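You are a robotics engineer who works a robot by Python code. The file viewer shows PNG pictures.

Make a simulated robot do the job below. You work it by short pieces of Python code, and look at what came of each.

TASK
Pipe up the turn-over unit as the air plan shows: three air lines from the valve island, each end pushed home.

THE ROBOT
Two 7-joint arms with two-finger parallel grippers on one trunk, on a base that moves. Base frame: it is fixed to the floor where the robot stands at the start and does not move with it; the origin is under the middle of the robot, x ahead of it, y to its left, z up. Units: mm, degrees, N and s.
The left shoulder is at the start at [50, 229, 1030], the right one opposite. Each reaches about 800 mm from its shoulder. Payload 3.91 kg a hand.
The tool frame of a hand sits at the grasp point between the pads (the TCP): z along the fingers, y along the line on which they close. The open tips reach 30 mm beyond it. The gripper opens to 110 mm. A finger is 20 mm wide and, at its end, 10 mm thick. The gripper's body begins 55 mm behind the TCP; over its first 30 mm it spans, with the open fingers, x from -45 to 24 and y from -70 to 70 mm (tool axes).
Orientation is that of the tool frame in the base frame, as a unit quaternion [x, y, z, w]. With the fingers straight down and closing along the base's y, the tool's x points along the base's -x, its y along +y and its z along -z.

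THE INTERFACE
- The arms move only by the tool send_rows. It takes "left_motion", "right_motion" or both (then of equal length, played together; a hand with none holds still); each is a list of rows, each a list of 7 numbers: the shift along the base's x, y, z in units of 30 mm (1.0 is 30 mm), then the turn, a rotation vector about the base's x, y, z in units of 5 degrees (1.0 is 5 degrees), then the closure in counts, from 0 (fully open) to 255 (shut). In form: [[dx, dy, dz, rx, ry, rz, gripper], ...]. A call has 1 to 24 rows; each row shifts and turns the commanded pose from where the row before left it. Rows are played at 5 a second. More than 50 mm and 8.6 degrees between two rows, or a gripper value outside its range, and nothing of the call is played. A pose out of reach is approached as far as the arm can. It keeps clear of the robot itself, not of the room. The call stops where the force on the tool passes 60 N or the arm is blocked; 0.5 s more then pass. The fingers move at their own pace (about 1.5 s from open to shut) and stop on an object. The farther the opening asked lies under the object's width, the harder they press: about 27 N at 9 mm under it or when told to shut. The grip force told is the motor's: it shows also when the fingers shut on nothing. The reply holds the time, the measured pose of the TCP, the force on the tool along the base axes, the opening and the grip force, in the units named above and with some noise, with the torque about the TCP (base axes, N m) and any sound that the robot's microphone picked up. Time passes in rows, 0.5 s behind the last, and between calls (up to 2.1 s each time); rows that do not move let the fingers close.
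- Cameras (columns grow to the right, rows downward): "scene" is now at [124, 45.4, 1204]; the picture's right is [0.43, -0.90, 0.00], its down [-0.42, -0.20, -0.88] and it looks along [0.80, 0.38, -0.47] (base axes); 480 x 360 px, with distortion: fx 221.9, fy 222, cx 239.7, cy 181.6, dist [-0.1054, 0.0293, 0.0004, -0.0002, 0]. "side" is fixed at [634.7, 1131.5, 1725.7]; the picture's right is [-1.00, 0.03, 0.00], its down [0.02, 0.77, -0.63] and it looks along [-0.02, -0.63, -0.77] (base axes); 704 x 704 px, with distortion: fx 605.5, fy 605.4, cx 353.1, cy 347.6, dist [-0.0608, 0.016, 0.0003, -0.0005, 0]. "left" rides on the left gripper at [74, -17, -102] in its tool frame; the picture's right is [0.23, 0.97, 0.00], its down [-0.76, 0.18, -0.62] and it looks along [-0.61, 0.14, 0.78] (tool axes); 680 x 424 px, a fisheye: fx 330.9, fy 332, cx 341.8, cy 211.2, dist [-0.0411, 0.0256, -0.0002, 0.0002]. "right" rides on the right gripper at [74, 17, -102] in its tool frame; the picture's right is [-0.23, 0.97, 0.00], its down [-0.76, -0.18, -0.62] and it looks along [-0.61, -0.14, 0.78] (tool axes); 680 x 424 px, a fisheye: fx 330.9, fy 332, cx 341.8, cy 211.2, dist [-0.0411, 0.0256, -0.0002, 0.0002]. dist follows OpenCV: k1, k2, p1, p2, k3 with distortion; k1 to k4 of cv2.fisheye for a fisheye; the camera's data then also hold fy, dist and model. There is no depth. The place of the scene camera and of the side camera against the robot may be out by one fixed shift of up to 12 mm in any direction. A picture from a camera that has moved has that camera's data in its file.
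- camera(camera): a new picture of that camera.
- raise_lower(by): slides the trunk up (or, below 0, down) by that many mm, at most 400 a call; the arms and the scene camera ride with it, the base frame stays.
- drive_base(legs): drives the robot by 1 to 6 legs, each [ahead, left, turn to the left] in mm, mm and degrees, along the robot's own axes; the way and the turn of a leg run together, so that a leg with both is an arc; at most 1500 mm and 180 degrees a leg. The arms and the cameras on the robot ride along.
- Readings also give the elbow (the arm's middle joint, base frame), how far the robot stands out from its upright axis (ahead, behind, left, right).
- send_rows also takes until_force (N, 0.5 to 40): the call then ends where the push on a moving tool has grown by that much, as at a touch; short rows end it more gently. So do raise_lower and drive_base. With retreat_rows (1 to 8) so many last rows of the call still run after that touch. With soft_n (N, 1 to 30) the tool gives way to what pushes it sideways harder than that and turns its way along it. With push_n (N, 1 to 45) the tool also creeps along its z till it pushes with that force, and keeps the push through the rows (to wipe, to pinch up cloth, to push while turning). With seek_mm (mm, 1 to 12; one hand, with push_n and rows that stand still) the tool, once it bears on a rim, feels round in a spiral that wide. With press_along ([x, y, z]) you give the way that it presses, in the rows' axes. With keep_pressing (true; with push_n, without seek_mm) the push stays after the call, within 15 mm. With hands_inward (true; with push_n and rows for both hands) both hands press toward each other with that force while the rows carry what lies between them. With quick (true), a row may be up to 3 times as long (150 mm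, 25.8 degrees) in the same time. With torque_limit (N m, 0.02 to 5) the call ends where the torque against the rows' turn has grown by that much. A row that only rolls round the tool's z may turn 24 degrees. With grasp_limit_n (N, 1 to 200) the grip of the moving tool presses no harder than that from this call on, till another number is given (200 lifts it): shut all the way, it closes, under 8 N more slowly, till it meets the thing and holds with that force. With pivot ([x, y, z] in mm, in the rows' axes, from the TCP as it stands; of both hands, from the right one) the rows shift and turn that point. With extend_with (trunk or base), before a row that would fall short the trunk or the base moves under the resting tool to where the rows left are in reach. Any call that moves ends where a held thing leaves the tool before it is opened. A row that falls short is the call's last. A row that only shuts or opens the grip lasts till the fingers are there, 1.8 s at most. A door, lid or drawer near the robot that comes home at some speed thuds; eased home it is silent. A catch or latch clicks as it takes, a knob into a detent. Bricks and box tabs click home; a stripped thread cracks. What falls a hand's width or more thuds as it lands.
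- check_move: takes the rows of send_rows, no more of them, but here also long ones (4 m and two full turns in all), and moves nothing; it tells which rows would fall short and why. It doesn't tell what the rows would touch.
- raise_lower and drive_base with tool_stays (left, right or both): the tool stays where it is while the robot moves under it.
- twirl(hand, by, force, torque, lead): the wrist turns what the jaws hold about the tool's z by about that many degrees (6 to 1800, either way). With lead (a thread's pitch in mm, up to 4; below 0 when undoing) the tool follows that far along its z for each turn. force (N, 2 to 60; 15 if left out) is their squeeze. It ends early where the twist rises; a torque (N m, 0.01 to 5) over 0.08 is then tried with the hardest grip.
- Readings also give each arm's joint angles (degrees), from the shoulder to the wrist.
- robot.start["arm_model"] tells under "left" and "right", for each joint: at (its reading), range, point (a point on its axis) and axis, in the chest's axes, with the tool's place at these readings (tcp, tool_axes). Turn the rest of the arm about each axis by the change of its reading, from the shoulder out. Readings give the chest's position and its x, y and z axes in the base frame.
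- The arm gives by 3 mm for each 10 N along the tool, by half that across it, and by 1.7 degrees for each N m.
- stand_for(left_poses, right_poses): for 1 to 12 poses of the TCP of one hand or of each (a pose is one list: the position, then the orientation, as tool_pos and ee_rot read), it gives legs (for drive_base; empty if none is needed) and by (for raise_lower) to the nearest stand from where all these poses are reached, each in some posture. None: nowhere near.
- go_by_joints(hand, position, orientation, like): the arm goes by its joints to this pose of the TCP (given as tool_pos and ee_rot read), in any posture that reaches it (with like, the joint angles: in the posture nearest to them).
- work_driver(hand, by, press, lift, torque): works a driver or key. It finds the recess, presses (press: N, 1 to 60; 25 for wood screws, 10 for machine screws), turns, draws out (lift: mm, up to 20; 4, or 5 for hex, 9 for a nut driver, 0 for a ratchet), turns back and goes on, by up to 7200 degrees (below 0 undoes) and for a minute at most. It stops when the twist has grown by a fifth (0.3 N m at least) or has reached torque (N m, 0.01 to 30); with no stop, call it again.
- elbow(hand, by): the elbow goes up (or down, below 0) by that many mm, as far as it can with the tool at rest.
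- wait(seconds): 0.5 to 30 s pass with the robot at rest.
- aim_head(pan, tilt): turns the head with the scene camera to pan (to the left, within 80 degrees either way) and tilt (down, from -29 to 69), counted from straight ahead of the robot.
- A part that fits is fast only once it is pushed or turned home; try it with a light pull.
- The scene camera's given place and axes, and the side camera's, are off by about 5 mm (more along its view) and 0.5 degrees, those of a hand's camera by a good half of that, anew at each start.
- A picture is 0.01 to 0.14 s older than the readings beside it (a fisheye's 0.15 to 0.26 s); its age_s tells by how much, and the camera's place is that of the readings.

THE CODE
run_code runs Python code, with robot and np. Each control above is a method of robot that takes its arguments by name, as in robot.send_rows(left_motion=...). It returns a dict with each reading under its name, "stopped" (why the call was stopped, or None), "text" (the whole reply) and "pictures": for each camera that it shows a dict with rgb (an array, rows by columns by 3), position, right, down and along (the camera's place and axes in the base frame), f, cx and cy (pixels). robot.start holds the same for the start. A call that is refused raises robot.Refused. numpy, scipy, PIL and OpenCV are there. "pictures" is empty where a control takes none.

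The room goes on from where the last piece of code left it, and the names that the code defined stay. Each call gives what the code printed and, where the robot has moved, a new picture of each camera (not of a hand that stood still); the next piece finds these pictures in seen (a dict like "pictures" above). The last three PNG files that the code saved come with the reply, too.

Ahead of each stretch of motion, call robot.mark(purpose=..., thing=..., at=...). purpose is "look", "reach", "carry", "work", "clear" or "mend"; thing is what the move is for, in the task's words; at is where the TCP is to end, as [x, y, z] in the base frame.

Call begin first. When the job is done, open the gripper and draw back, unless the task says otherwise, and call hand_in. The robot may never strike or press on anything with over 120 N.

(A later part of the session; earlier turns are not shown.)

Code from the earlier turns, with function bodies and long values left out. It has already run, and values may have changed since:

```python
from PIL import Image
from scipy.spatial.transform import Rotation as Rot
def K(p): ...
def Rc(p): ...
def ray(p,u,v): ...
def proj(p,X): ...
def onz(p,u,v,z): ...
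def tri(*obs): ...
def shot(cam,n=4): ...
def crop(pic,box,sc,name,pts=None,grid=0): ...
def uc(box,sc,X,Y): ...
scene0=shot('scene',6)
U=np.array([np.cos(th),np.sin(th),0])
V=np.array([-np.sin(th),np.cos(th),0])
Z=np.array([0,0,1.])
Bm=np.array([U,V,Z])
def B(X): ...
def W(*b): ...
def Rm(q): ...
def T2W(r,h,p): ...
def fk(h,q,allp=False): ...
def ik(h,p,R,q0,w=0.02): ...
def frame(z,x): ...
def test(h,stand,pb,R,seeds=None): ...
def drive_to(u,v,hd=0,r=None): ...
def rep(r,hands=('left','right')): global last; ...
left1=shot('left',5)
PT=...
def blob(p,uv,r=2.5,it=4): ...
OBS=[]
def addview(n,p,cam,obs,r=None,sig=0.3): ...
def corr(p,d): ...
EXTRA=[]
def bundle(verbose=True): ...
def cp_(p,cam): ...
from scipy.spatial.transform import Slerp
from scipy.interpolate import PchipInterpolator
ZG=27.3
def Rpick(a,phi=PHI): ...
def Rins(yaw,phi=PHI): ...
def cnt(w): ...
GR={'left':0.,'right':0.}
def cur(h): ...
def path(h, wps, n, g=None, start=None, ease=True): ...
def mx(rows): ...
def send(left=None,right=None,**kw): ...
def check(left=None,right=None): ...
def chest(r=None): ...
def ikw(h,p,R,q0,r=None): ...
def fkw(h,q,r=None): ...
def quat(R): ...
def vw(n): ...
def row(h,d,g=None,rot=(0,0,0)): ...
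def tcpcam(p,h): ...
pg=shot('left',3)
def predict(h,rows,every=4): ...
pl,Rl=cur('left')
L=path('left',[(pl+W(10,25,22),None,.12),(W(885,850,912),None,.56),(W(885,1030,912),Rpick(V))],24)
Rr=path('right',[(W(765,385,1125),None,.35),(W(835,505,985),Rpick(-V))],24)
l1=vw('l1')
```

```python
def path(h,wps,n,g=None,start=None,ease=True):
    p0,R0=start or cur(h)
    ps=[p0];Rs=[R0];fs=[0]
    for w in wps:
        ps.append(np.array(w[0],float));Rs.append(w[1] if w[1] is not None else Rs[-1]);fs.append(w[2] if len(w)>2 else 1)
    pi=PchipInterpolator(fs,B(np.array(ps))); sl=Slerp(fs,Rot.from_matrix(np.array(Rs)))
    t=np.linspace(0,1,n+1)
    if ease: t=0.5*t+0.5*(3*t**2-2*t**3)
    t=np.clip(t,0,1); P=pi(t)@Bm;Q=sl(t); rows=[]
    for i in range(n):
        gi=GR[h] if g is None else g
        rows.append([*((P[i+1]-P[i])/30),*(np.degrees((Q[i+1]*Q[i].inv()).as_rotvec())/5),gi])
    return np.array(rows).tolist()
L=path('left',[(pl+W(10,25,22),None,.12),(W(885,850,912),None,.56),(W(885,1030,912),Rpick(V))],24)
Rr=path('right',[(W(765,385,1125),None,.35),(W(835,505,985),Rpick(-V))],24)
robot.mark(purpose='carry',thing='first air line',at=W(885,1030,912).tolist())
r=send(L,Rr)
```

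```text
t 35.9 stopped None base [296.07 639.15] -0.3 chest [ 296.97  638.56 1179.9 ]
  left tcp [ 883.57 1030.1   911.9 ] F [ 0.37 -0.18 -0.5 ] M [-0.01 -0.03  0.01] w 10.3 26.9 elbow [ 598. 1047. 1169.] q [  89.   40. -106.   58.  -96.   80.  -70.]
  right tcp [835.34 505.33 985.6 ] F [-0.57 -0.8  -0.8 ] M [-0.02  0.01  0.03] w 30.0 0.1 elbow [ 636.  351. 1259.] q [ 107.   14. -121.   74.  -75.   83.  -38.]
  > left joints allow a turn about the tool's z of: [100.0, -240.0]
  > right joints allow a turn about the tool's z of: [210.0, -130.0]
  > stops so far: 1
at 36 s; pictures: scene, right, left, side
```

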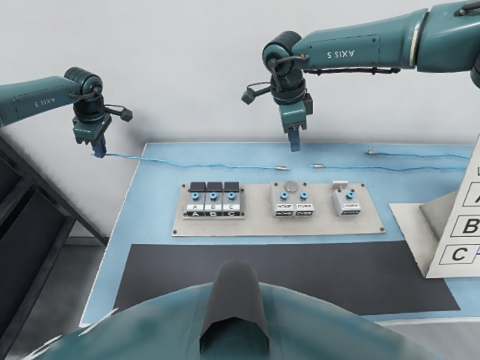

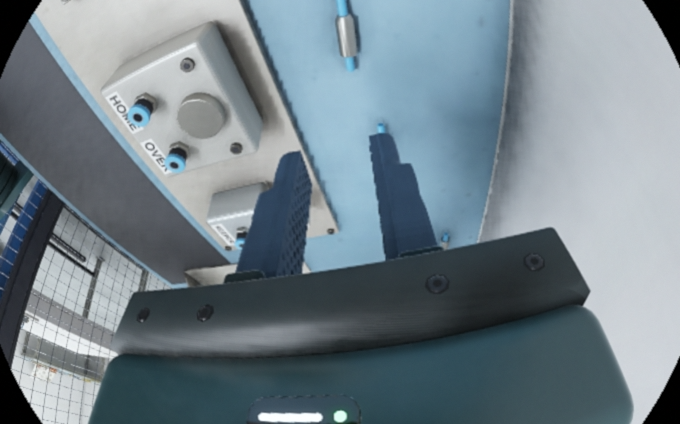

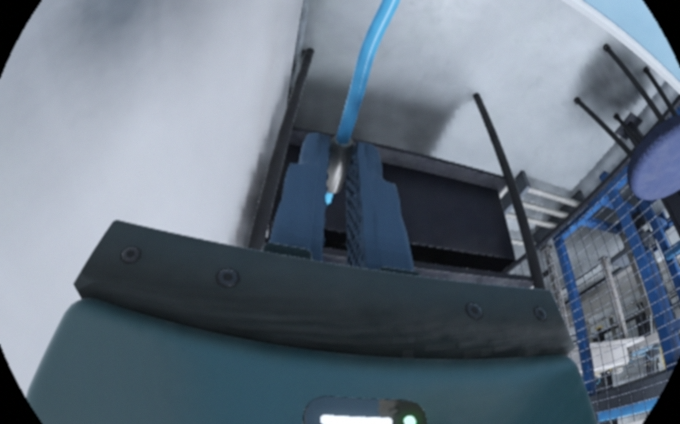

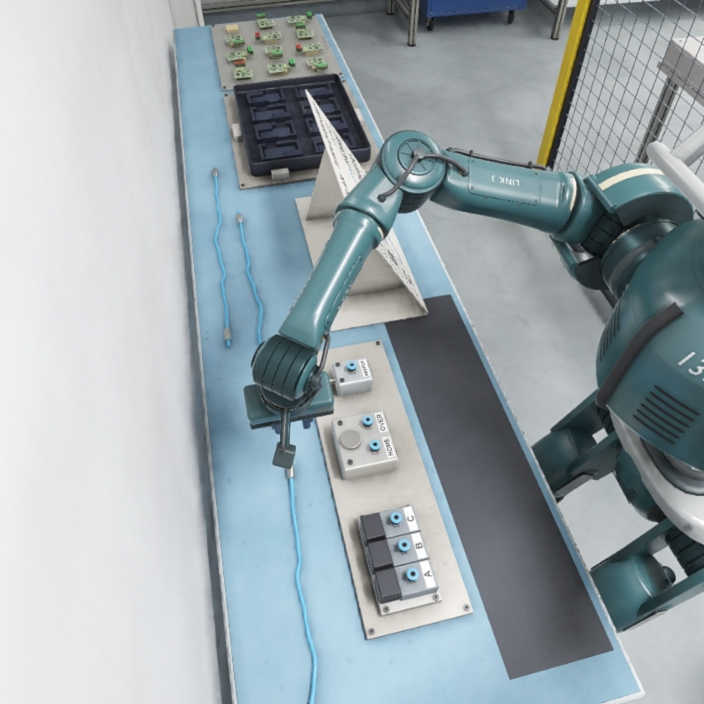

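```python
right3=shot('right',4); r3=cp_(right3,'right')
crop(right3,(110,40,350,250),5,'a.png',pts=proj(r3,list(PT.values())),grid=10)
crop(right3,(315,0,385,85),12,'b.png',grid=5)
```

```text
at 36 s; pictures: a.png, b.png
```

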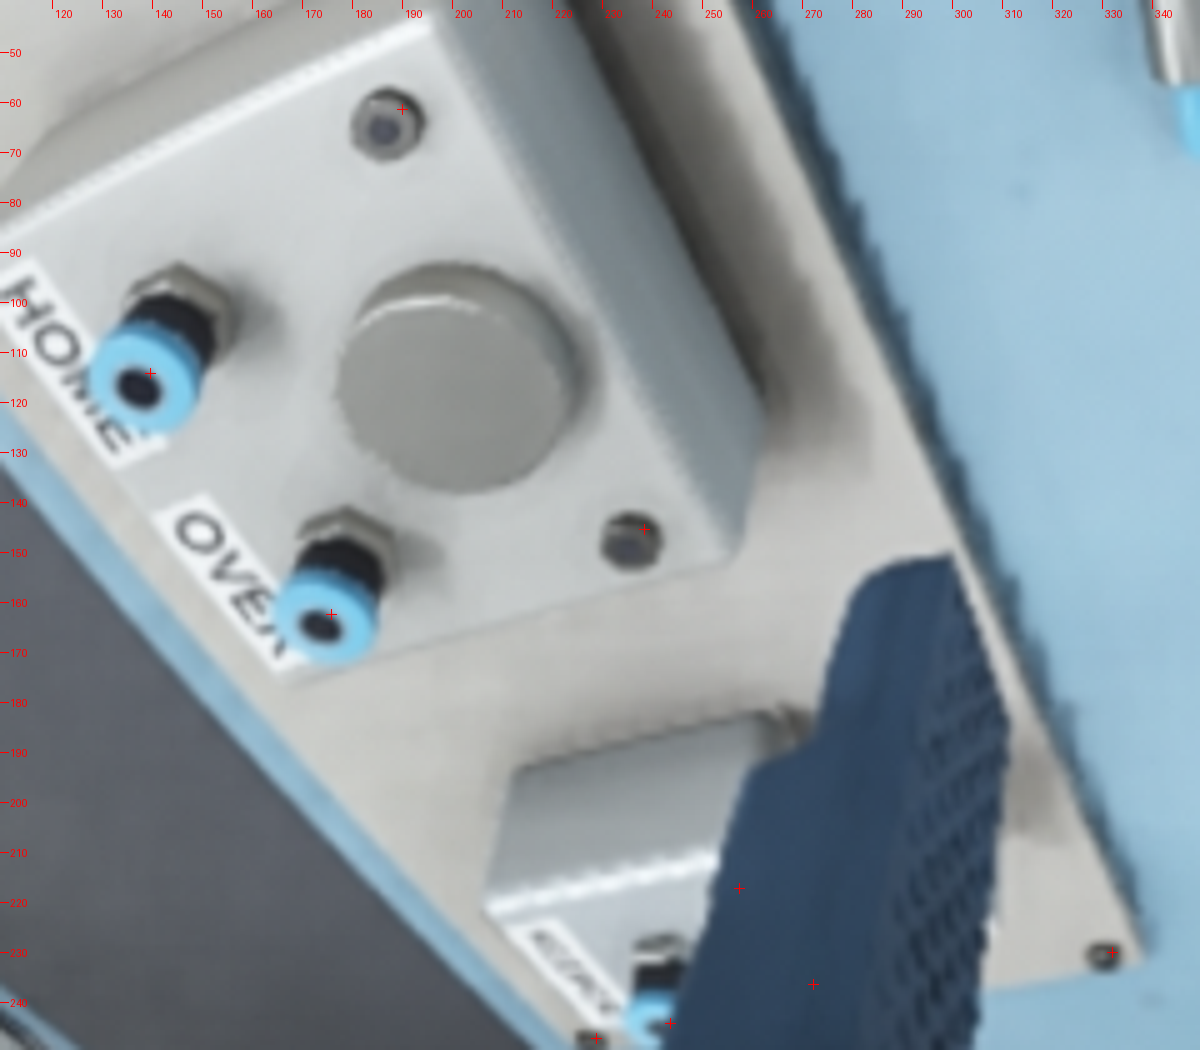

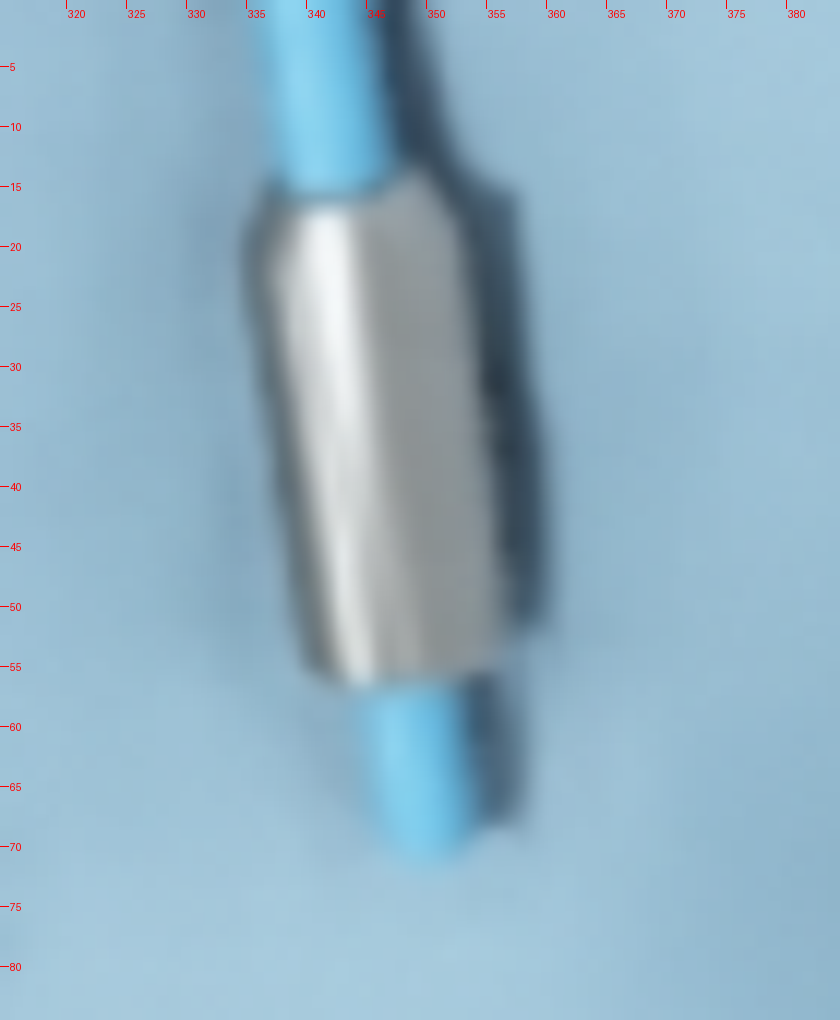

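```python
b=(110,40,350,250)
addview('r3',right3,'right',{k:uc(b,5,*v) for k,v in {'H':(138,388),'O':(321,627),'t1':(384,130),'t2':(629,547),'s2':(1103,957)}.items()},None,0.4)
# sleeve 1a centre (silhouette middle) in the earlier views, its height known from the touch
for n,uv in {'sd':(314.3,541.7),'l2':(334.2,39.8),'l3':uc((260,70),7,568,420),'r1':(375.5,99.7)}.items(): OBS.append((n,'m1',np.array(uv),0.6))
PT['m1']=W(834.3,640,856)
EXTRA[1]=lambda P,C: (P['m1'][2]-856)/0.6
bundle()
r3=vw('r3')
ZS=856
tip=onz(r3,350,69,ZS); fr=onz(r3,348.2,53.5,ZS); re=onz(r3,343,16.5,ZS); ho=onz(r3,340.5,2,ZS); mid=onz(r3,345.5,35.5,ZS)
print(B(np.array([tip,fr,mid,re,ho])))
```

```text
A [716.13 733.21 909.76] [0.64 0.52 0.94]
B [716.16 692.1  909.76] [0.62 0.52 0.94]
C [716.4  650.95 909.74] [0.61 0.52 0.94]
H [716.48 530.18 910.08] [0.63 0.57 1.01]
K [716.91 372.63 910.85] [0.73 0.84 1.29]
O [716.64 484.08 910.08] [0.64 0.61 1.01]
k1 [737.76 389.75 896.51] [0.74 0.86 1.3 ]
k2 [737.94 355.61 895.85] [0.73 0.92 1.41]
m1 [833.74 640.86 856.18] [0.66 0.78 0.58]
s1 [650.13 295.72 859.67] [0.78 0.78 1.03]
s2 [784.04 295.59 859.66] [0.78 0.82 1.04]
s3 [648.84 778.95 859.67] [0.73 0.57 1.04]
s4 [782.94 779.14 859.66] [0.72 0.58 1.04]
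t1 [758.37 543.14 895.76] [0.63 0.57 0.98]
t2 [758.6  471.25 895.76] [0.64 0.66 0.98]
v1 [688.55 624.93 871.75] [0.69 0.54 1.01]
v2 [758.41 625.49 871.7 ] [0.64 0.56 1.  ]
v3 [688.06 758.9  871.57] [0.71 0.71 1.85]
v4 [757.98 759.01 871.63] [0.7  0.68 1.81]
left [ 2.58  1.84 -0.15 -0.   -0.09 -0.08]
right [ 0.63 -2.19 -1.14 -0.45 -0.    0.13]
scene [ 3.09 -0.86  4.48 -0.1   0.27 -0.24]
side [-6.58  5.91  5.72  0.02 -0.02  0.13]
r1 rms 0.19 max 0.87 [-0.05  0.29  0.05 -0.07 -0.01  0.03]
l1 rms 0.08 max 0.16 [ 0.04 -0.11  0.03  0.01  0.03 -0.  ]
c1 rms 0.1 max 0.27 [ 0.   -0.2   0.04  0.06  0.01  0.01]
sd rms 0.19 max 0.97 [-0.  0.  0.  0. -0.  0.]
l0 rms 0.15 max 0.23 [-0.24 -0.15  0.07  0.04 -0.1  -0.03]
c0 rms 0.2 max 0.38 [ 0.01  0.2  -0.02 -0.06 -0.   -0.02]
l2 rms 0.42 max 1.11 [ 0.2  -0.46  0.48  0.03 -0.01  0.01]
r2 rms 0.1 max 0.21 [-0.47  0.04 -0.01  0.   -0.05 -0.04]
l3 rms 0.24 max 0.48 [ 0.14  1.25 -0.64 -0.08  0.05  0.02]
r3 rms 0.2 max 0.47 [ 0.59 -0.48 -0.09  0.03  0.06  0.02]
[[846.89 486.95 856.  ]
 [848.31 499.69 856.  ]
 [849.52 513.89 856.  ]
 [851.   528.14 856.  ]
 [851.75 538.72 856.  ]]
at 36 s; pictures: none, as the robot has not moved
```

```python
ab=W(-4.1,-41,0); ab/=np.linalg.norm(ab); Rb=Rpick(ab); sb_=W(849.5,514.5,856); gb=sb_-Rb[:,2]*ZG
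robot.mark(purpose='reach',thing='first air line, right end',at=gb.tolist())
send(right=path('right',[(gb+Z*12,Rb)],7,start=tcpcam(right3,'right')))
right4=shot('right',4); r4=cp_(right4,'right')
print(B(tcpcam(right4,'right')[0]),B(gb+Z*12))
crop(right4,(265,80,425,210),7,'a.png',grid=10,pts=proj(r4,[sb_,sb_+ab*15,sb_-ab*15,sb_+ab*29]))
```

```text
t 37.8 stopped None base [296.07 639.15] -0.3 chest [ 296.87  638.58 1179.9 ]
  right tcp [848.36 522.79 892.7 ] F [0.24 0.67 0.2 ] M [-0.01  0.02  0.01] w 30.0 0.1 elbow [ 656.  382. 1198.] q [  95.    8. -123.   61.  -78.   77.  -34.]
  > right joints allow a turn about the tool's z of: [210.0, -130.0]
  > stops so far: 1
[850.22 521.17 894.71] [850.2  521.53 894.37]
at 38 s; pictures: scene, right, side, a.png
```

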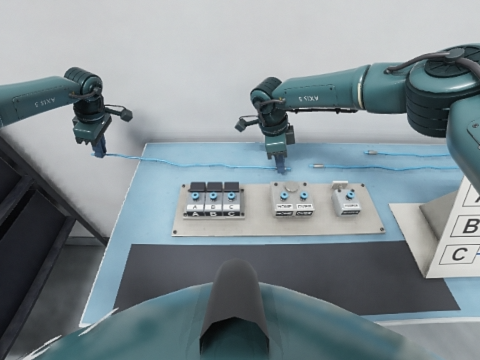

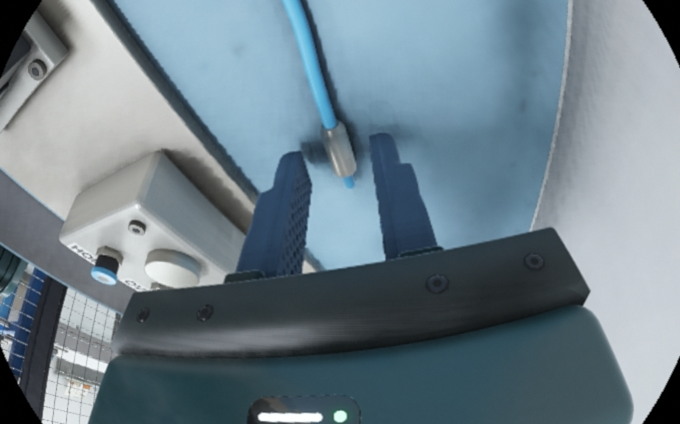

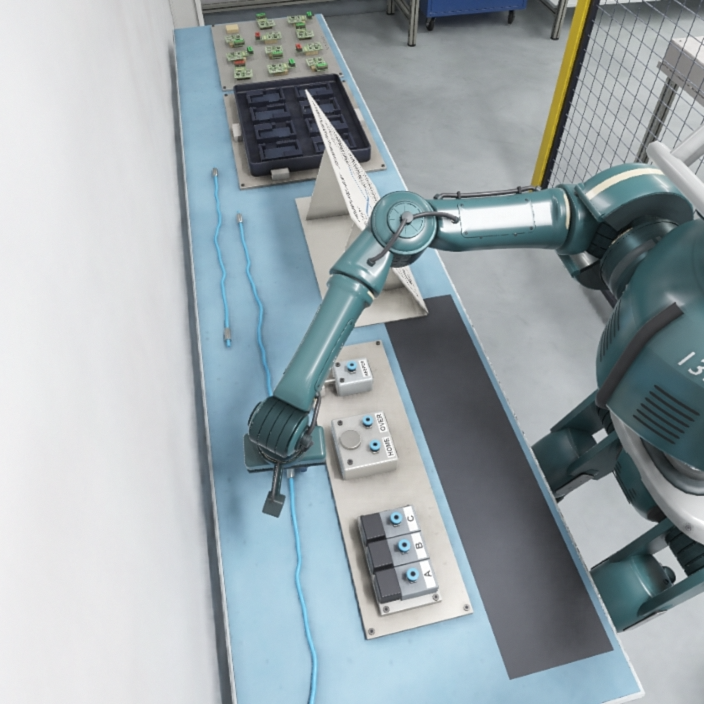

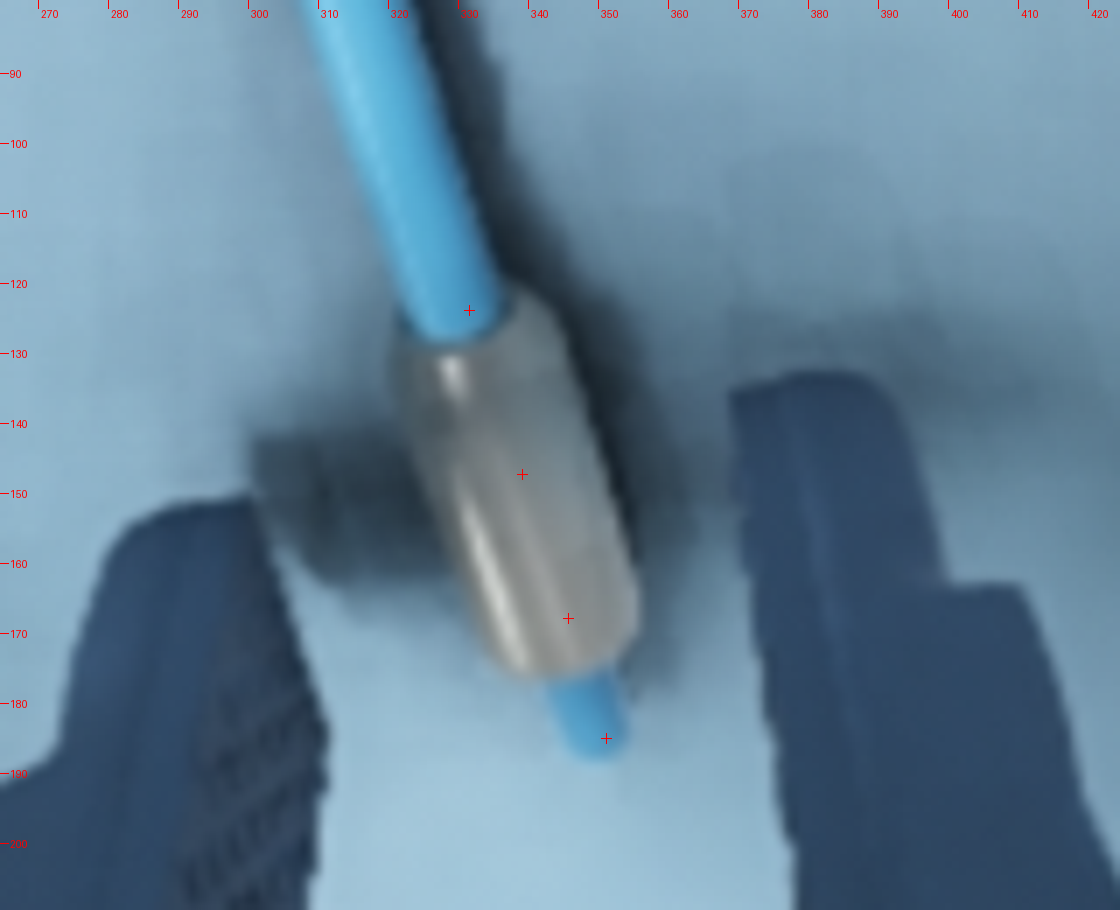

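```python
rows=[row('right',-Z*3-U*0.15)]*3+[row('right',-Z*0.8)]*10+[row('right',Z*0.8),row('right',[0,0,0],255)]
r=send(right=rows,until_force=3,retreat_rows=2)
pgr=shot('right',3); print(B(tcpcam(pgr,'right')[0]))
crop(pgr,(265,90,425,220),7,'a.png',grid=10)
```

```text
t 40.9 stopped None base [296.07 639.15] -0.3 chest [ 296.89  638.67 1179.9 ]
  right tcp [851.62 522.75 882.9 ] F [-0.08 -0.9   1.9 ] M [0.01 0.02 0.03] w 10.4 26.4 elbow [ 657.  385. 1190.] q [  94.    7. -123.   61.  -78.   76.  -34.]
  > right joints allow a turn about the tool's z of: [210.0, -130.0]
  > a touch in row 9; it went on from row 14
  > stops so far: 1
[850.78 521.4  882.77]
at 41 s; pictures: scene, right, side, a.png
```

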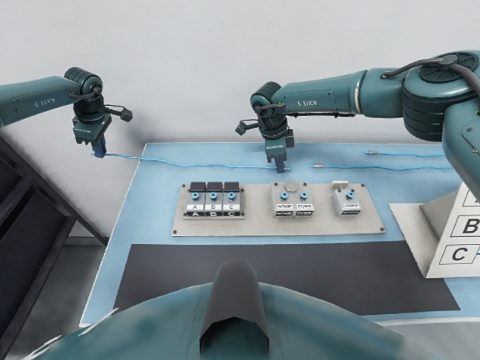

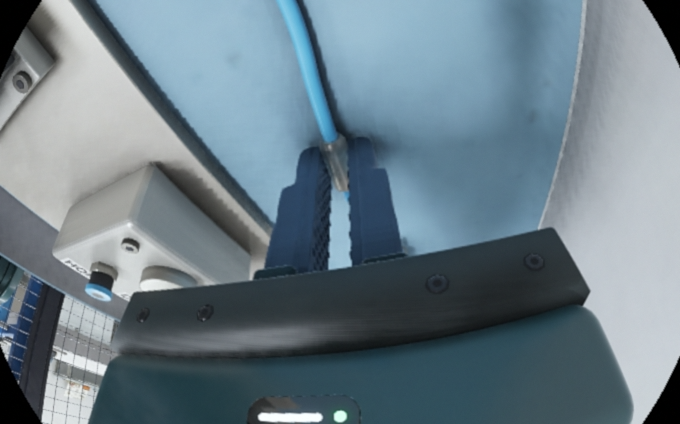

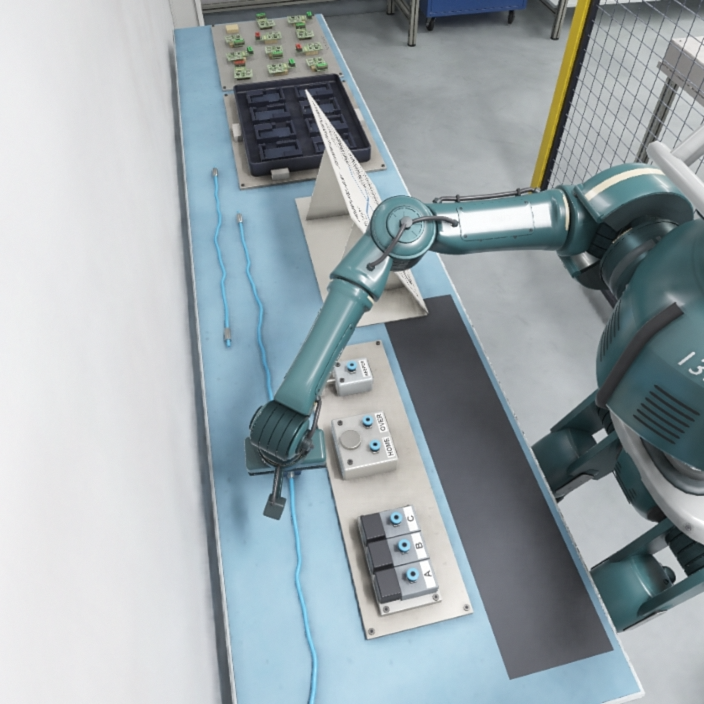

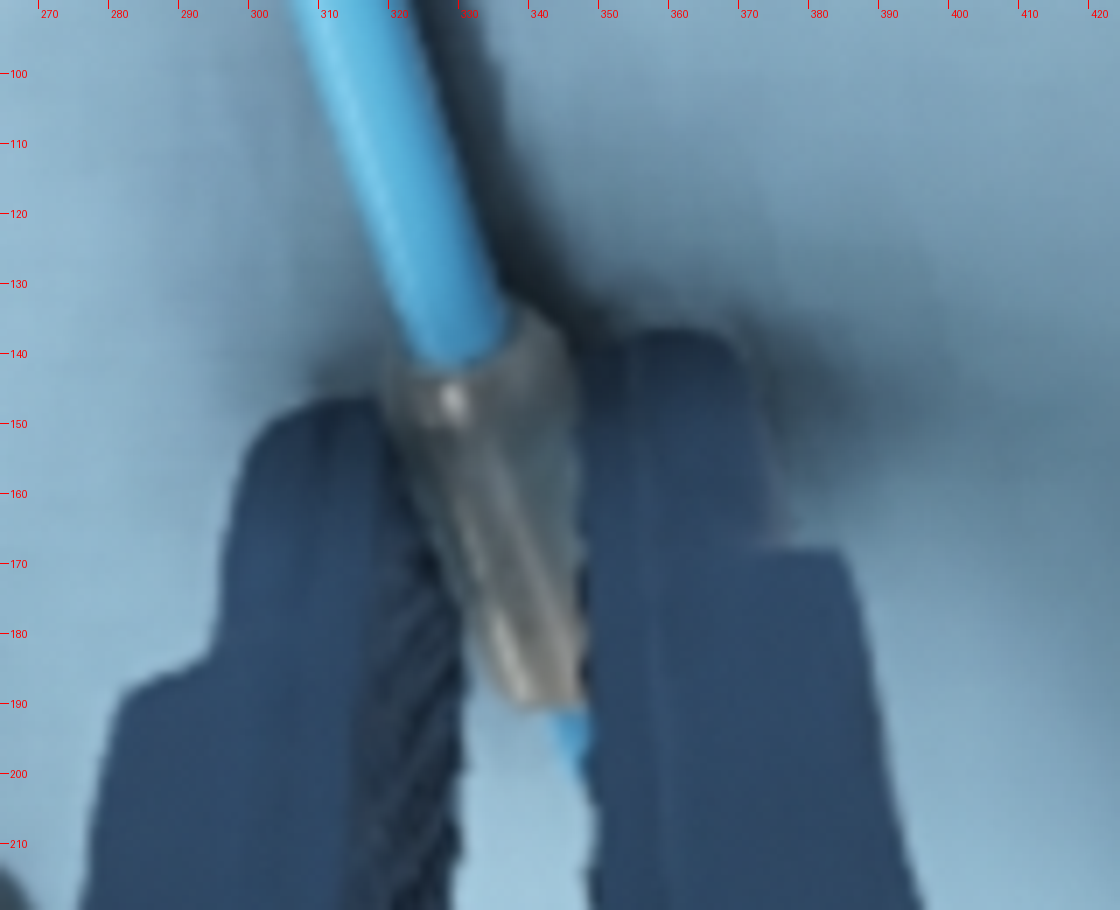

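```python
G=np.array([0,0,ZG])
def tcp_for(s,R): return np.array(s)-R@G
def sl_(Ra,Rb,t): return Slerp([0,1],Rot.from_matrix([Ra,Rb]))(t).as_matrix()
pl,Rl=cur('left'); pr,Rr_=cur('right')
YL,YR=-30,30
RL,RR=Rins(YL),Rins(YR)
sL=W(826,701,975); sR=W(826,580,975)
L=path('left',[(pl+W(-5,-40,35),sl_(Rl,RL,.08),.18),(tcp_for(W(845,830,1000),sl_(Rl,RL,.55)),sl_(Rl,RL,.55),.6),(tcp_for(sL,RL),RL)],24)
Rr=path('right',[(pr+W(0,0,45),sl_(Rr_,RR,.06),.18),(tcp_for(W(840,550,990),sl_(Rr_,RR,.55)),sl_(Rr_,RR,.55),.6),(tcp_for(sR,RR),RR)],24)
print(mx(L),mx(Rr)); predict('left',L,3); predict('right',Rr,3)
print(robot.check_move(left_motion=L,right_motion=Rr)['text'])
```

```text
(np.float64(23.7), np.float64(6.1)) (np.float64(13.6), np.float64(6.2))
left 3 tcp [ 882. 1014.  928.] elbow [ 595. 1056. 1176.] wrist [ 877.  974. 1114.] [  90.   42. -104.   62.  -95.   81.  -66.] 0.0
left 6 tcp [877. 984. 951.] elbow [ 586. 1068. 1185.] wrist [ 864.  962. 1140.] [  92.   44. -102.   69.  -93.   80.  -59.] 0.0
left 9 tcp [864. 936. 984.] elbow [ 561. 1094. 1189.] wrist [ 826.  953. 1169.] [ 93.  51. -97.  82. -89.  74. -44.] 0.0
left 12 tcp [ 843.  876. 1015.] elbow [ 538. 1114. 1188.] wrist [ 776.  930. 1184.] [ 93.  57. -93.  98. -90.  62. -25.] 0.0
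left 15 tcp [ 828.  822. 1021.] elbow [ 525. 1123. 1175.] wrist [ 729.  902. 1162.] [  88.   60.  -91.  110. -103.   47.   -1.] 0.0
left 18 tcp [ 816.  776. 1014.] elbow [ 524. 1120. 1139.] wrist [ 690.  870. 1120.] [  76.   59.  -86.  119. -133.   38.   30.] 0.0
left 21 tcp [808. 739. 999.] elbow [ 524. 1102. 1078.] wrist [ 661.  835. 1072.] [  58.   53.  -75.  122. -164.   40.   55.] 0.0
left 24 tcp [803. 714. 982.] elbow [427. 964. 895.] wrist [ 644.  806. 1031.] [  12.   20.  -26.  121. -164.   46.   10.] 0.0
right 3 tcp [852. 523. 905.] elbow [ 653.  373. 1206.] wrist [ 853.  565. 1090.] [  97.    9. -122.   64.  -78.   76.  -32.] 0.0
right 6 tcp [851. 523. 933.] elbow [ 647.  349. 1225.] wrist [ 844.  551. 1121.] [ 100.   14. -120.   70.  -77.   73.  -28.] 0.0
right 9 tcp [846. 527. 971.] elbow [ 626.  295. 1247.] wrist [ 812.  514. 1157.] [ 105.   24. -117.   84.  -80.   62.  -16.] 0.0
right 12 tcp [ 834.  535. 1004.] elbow [ 600.  249. 1256.] wrist [ 768.  485. 1175.] [ 108.   34. -116.   98.  -89.   50.    1.] 0.0
right 15 tcp [ 824.  543. 1012.] elbow [ 581.  214. 1236.] wrist [ 725.  466. 1154.] [ 105.   42. -114.  110. -112.   39.   26.] 0.0
right 18 tcp [ 816.  552. 1008.] elbow [ 568.  192. 1178.] wrist [ 688.  460. 1115.] [  91.   47. -103.  117. -144.   38.   52.] 0.0
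right 21 tcp [808. 560. 996.] elbow [ 531.  195. 1053.] wrist [ 661.  466. 1071.] [  54.   47.  -71.  120. -164.   44.   51.] 0.0
right 24 tcp [803. 567. 982.] elbow [426. 322. 893.] wrist [ 644.  475. 1031.] [  12.   18.  -26.  120. -164.   46.    8.] 0.0
every row is in reach
at 41 s; pictures: scene, side
```

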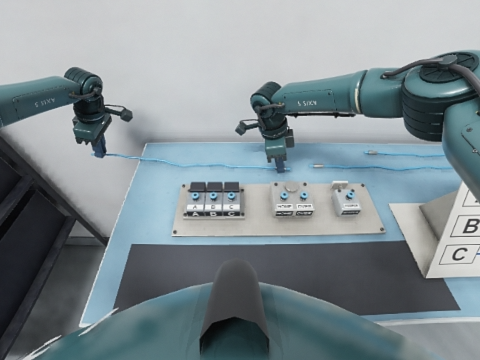

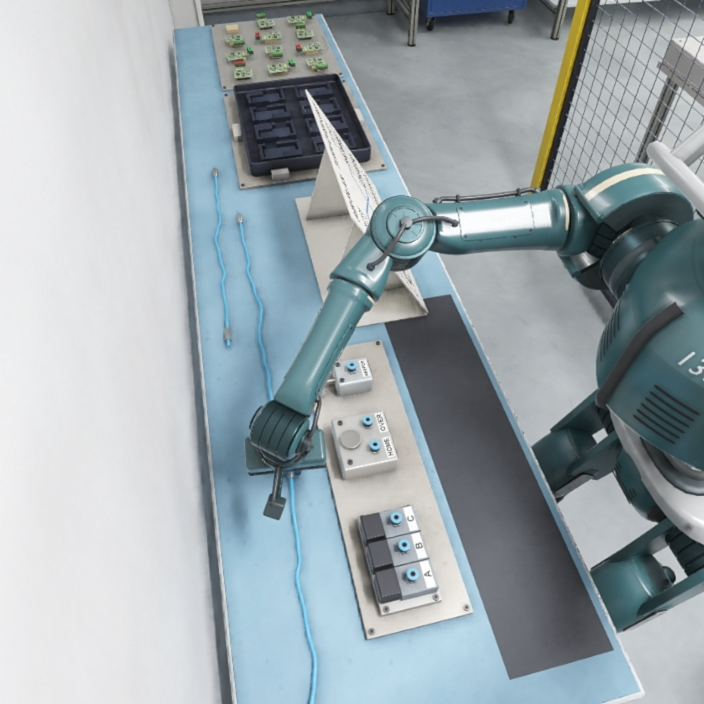

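```python
def sim(h,rows,p,R,q,c,every=4,show=True):
    fake={'chest position':c,'chest axes':last['chest axes']}
    for i,r_ in enumerate(rows):
        p=p+np.array(r_[:3])*30; R=Rot.from_rotvec(np.radians(np.array(r_[3:6])*5)).as_matrix()@R
        q,e=ikw(h,p,R,q,fake)
        if show and (i%every==every-1 or i==len(rows)-1):
            P=fkw(h,q,fake)[2]; print(h,i+1,'tcp',B(p).round(),'elbow',B(P[3]).round(),'wrist',B(P[5]).round(),q.round(),round(e,1))
    return p,R,q
YL,YR=-40,40
RL,RR=Rins(YL),Rins(YR)
RL1=sl_(Rl,RL,.3); RR1=sl_(Rr_,RR,.3)
L1=path('left',[(pl+W(-3,-20,40),sl_(Rl,RL,.06),.35),(tcp_for(W(870,930,975),RL1),RL1)],12)
R1_=path('right',[(pr+W(0,0,45),sl_(Rr_,RR,.06),.35),(tcp_for(W(870,520,975),RR1),RR1)],12)
c=np.array(last['chest position'])
sL_=sim('left',L1,pl,Rl,np.array(last['left_joint angles']),c,6); sR_=sim('right',R1_,pr,Rr_,np.array(last['right_joint angles']),c,6)
for du,dv,dz in [(-230,-50,0),(-230,-50,-80)]:
    print('---',du,dv,dz); d=W(du,dv,dz)
    for h,s_,tg,Rt in (('left',sL_,W(716.4,651,965),RL),('right',sR_,W(716.5,530,965),RR)):
        p,R,q=s_; p=p+W(du,dv,0)
        rows=path(h,[(tcp_for(tg,Rt),Rt)],16,start=(p,R))
        sim(h,rows,p,R,q,c+d,4)
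```

```text
left 6 tcp [878. 998. 965.] elbow [ 582. 1072. 1189.] wrist [ 866.  980. 1154.] [  93.   45. -101.   67.  -91.   81.  -63.] 0.0
left 12 tcp [ 865.  934. 1001.] elbow [ 558. 1096. 1193.] wrist [ 828.  964. 1186.] [ 94.  52. -95.  81. -85.  74. -48.] 0.0
right 6 tcp [853. 522. 946.] elbow [ 643.  339. 1231.] wrist [ 843.  542. 1135.] [ 102.   16. -119.   72.  -77.   73.  -29.] 0.0
right 12 tcp [ 865.  516. 1002.] elbow [ 620.  282. 1250.] wrist [ 829.  488. 1186.] [ 106.   27. -114.   81.  -76.   63.  -23.] 0.0
--- -230 -50 0
left 4 tcp [647. 840. 995.] elbow [ 326. 1048. 1178.] wrist [ 589.  902. 1165.] [ 90.  52. -92.  85. -83.  62. -40.] 0.0
left 8 tcp [665. 776. 987.] elbow [ 328. 1045. 1152.] wrist [ 574.  874. 1121.] [ 82.  51. -90.  89. -85.  40. -27.] 0.0
left 12 tcp [684. 712. 978.] elbow [ 339. 1025. 1113.] wrist [ 561.  829. 1065.] [  73.   46.  -86.   91. -107.   19.   -0.] 0.0
left 16 tcp [696. 668. 972.] elbow [ 331.  986. 1029.] wrist [ 556.  786. 1021.] [  53.   37.  -64.   88. -137.   16.   18.] 0.0
right 4 tcp [647. 476. 996.] elbow [ 382.  209. 1234.] wrist [ 589.  416. 1166.] [ 103.   32. -112.   85.  -79.   50.  -17.] 0.0
right 8 tcp [666. 490. 987.] elbow [ 372.  187. 1207.] wrist [ 573.  394. 1122.] [  98.   37. -112.   89.  -89.   29.   -5.] 0.0
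right 12 tcp [684. 503. 978.] elbow [ 361.  174. 1135.] wrist [ 561.  388. 1065.] [  80.   40.  -97.   90. -123.   16.   23.] 0.0
right 16 tcp [696. 513. 972.] elbow [ 339.  188. 1049.] wrist [ 556.  395. 1021.] [  58.   37.  -73.   87. -146.   13.   33.] 0.0
--- -230 -50 -80
left 4 tcp [647. 840. 995.] elbow [ 327. 1046. 1127.] wrist [ 589.  902. 1165.] [ 97.  51. -89.  83. -79.  71. -39.] 0.0
left 8 tcp [665. 776. 987.] elbow [ 328. 1046. 1103.] wrist [ 574.  874. 1121.] [ 91.  52. -87.  90. -82.  49. -24.] 0.0
left 12 tcp [684. 712. 978.] elbow [ 341. 1033. 1074.] wrist [ 561.  829. 1065.] [  83.   48.  -87.   94. -101.   26.    1.] 0.0
left 16 tcp [696. 668. 972.] elbow [ 348. 1003. 1005.] wrist [ 556.  786. 1021.] [  66.   41.  -70.   94. -135.   22.   28.] 0.0
right 4 tcp [647. 476. 996.] elbow [ 372.  208. 1187.] wrist [ 589.  416. 1166.] [ 110.   32. -108.   84.  -73.   59.  -19.] 0.0
right 8 tcp [666. 490. 987.] elbow [ 363.  182. 1161.] wrist [ 573.  394. 1122.] [ 105.   38. -108.   90.  -81.   37.   -7.] 0.0
right 12 tcp [684. 503. 978.] elbow [ 361.  170. 1119.] wrist [ 561.  388. 1065.] [  95.   41. -104.   93. -110.   18.   21.] 0.0
right 16 tcp [696. 513. 972.] elbow [ 354.  173. 1031.] wrist [ 556.  395. 1021.] [  73.   40.  -81.   93. -141.   18.   40.] 0.0
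at 41 s; pictures: none, as the robot has not moved
```

```python
robot.mark(purpose='carry',thing='first air line',at=tcp_for(PT['C']+Z*55,RL).tolist())
r=send(L1,R1_)
```

```text
t 43.8 stopped None base [296.07 639.15] -0.3 chest [ 296.99  638.65 1179.9 ]
  left tcp [ 864.51  933.46 1003.7 ] F [-1.06 -0.19 -0.7 ] M [ 0.04 -0.01  0.01] w 10.3 27.2 elbow [ 558. 1096. 1187.] q [ 93.  52. -94.  81. -85.  75. -48.]
  right tcp [ 862.73  517.13 1000.8 ] F [-0.65 -0.68 -0.2 ] M [-0.01  0.03  0.01] w 10.9 27.1 elbow [ 620.  277. 1244.] q [ 105.   28. -113.   81.  -77.   64.  -23.]
  > left joints allow a turn about the tool's z of: [120.0, -220.0]
  > right joints allow a turn about the tool's z of: [210.0, -150.0]
  > stops so far: 1
at 44 s; pictures: scene, right, left, side
```

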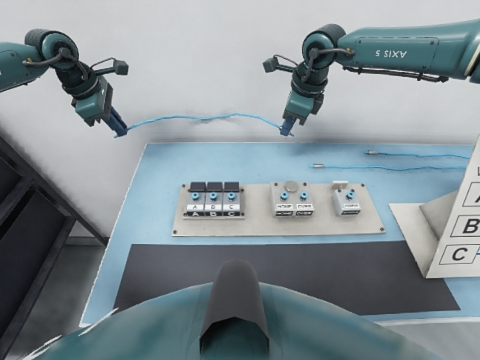

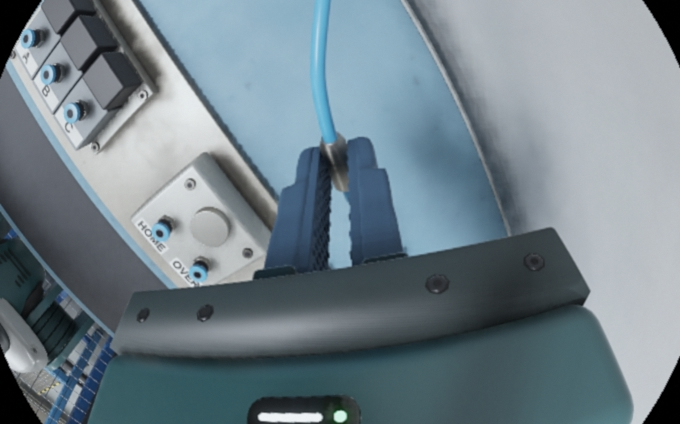

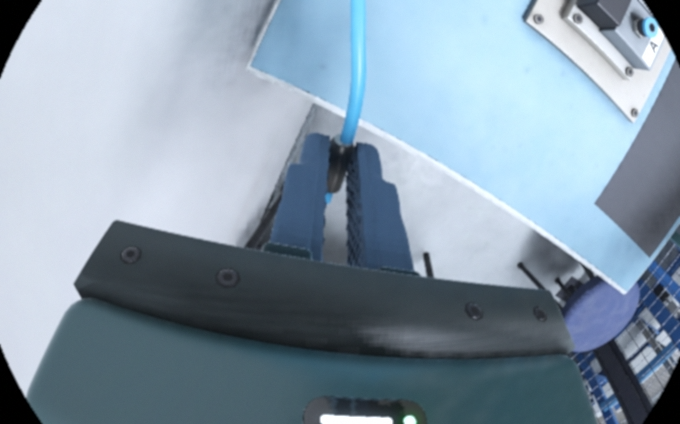

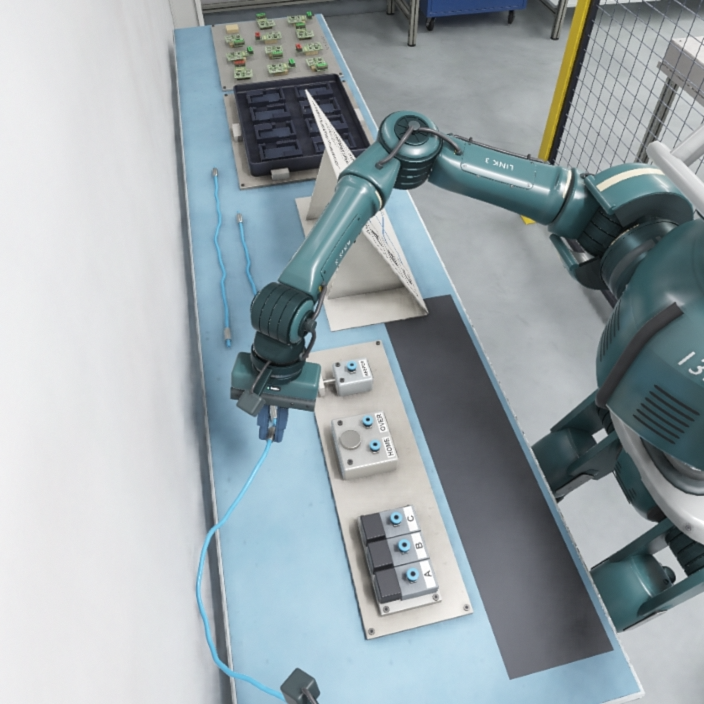

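```python
def pair(pa,pb,box,sc,name):
    ims=[Image.fromarray(p['rgb']).crop(box).resize(((box[2]-box[0])*sc,(box[3]-box[1])*sc),Image.BICUBIC) for p in(pa,pb)]
    o=Image.new('RGB',(ims[0].width*2,ims[0].height)); o.paste(ims[0],(0,0)); o.paste(ims[1],(ims[0].width,0)); o.save(name)
right5=shot('right',3); left5=shot('left',3)
rep(drive_to(100,590))
pl_=shot('left',3); pr_=shot('right',3)
pair(pg,pl_,(300,110,380,220),8,'a.png'); pair(pgr,pr_,(300,110,380,220),8,'b.png')
```

```text
t 45.7 stopped None base [103.89 589.51] -0.1 chest [ 103.09  590.59 1179.7 ]
  left tcp [ 669.23  890.17 1002.2 ] F [0.65 0.68 0.  ] M [-0.01  0.    0.  ] w 10.3 26.9 elbow [ 360. 1048. 1190.] q [ 93.  51. -94.  81. -85.  75. -48.]
  right tcp [ 669.44  470.06 1002.3 ] F [ 0.2  -0.04  0.  ] M [-0.05  0.03 -0.02] w 10.9 27.1 elbow [ 428.  232. 1244.] q [ 105.   28. -113.   81.  -77.   64.  -23.]
  > stops so far: 1
at 46 s; pictures: scene, right, left, side, a.png, b.png
```

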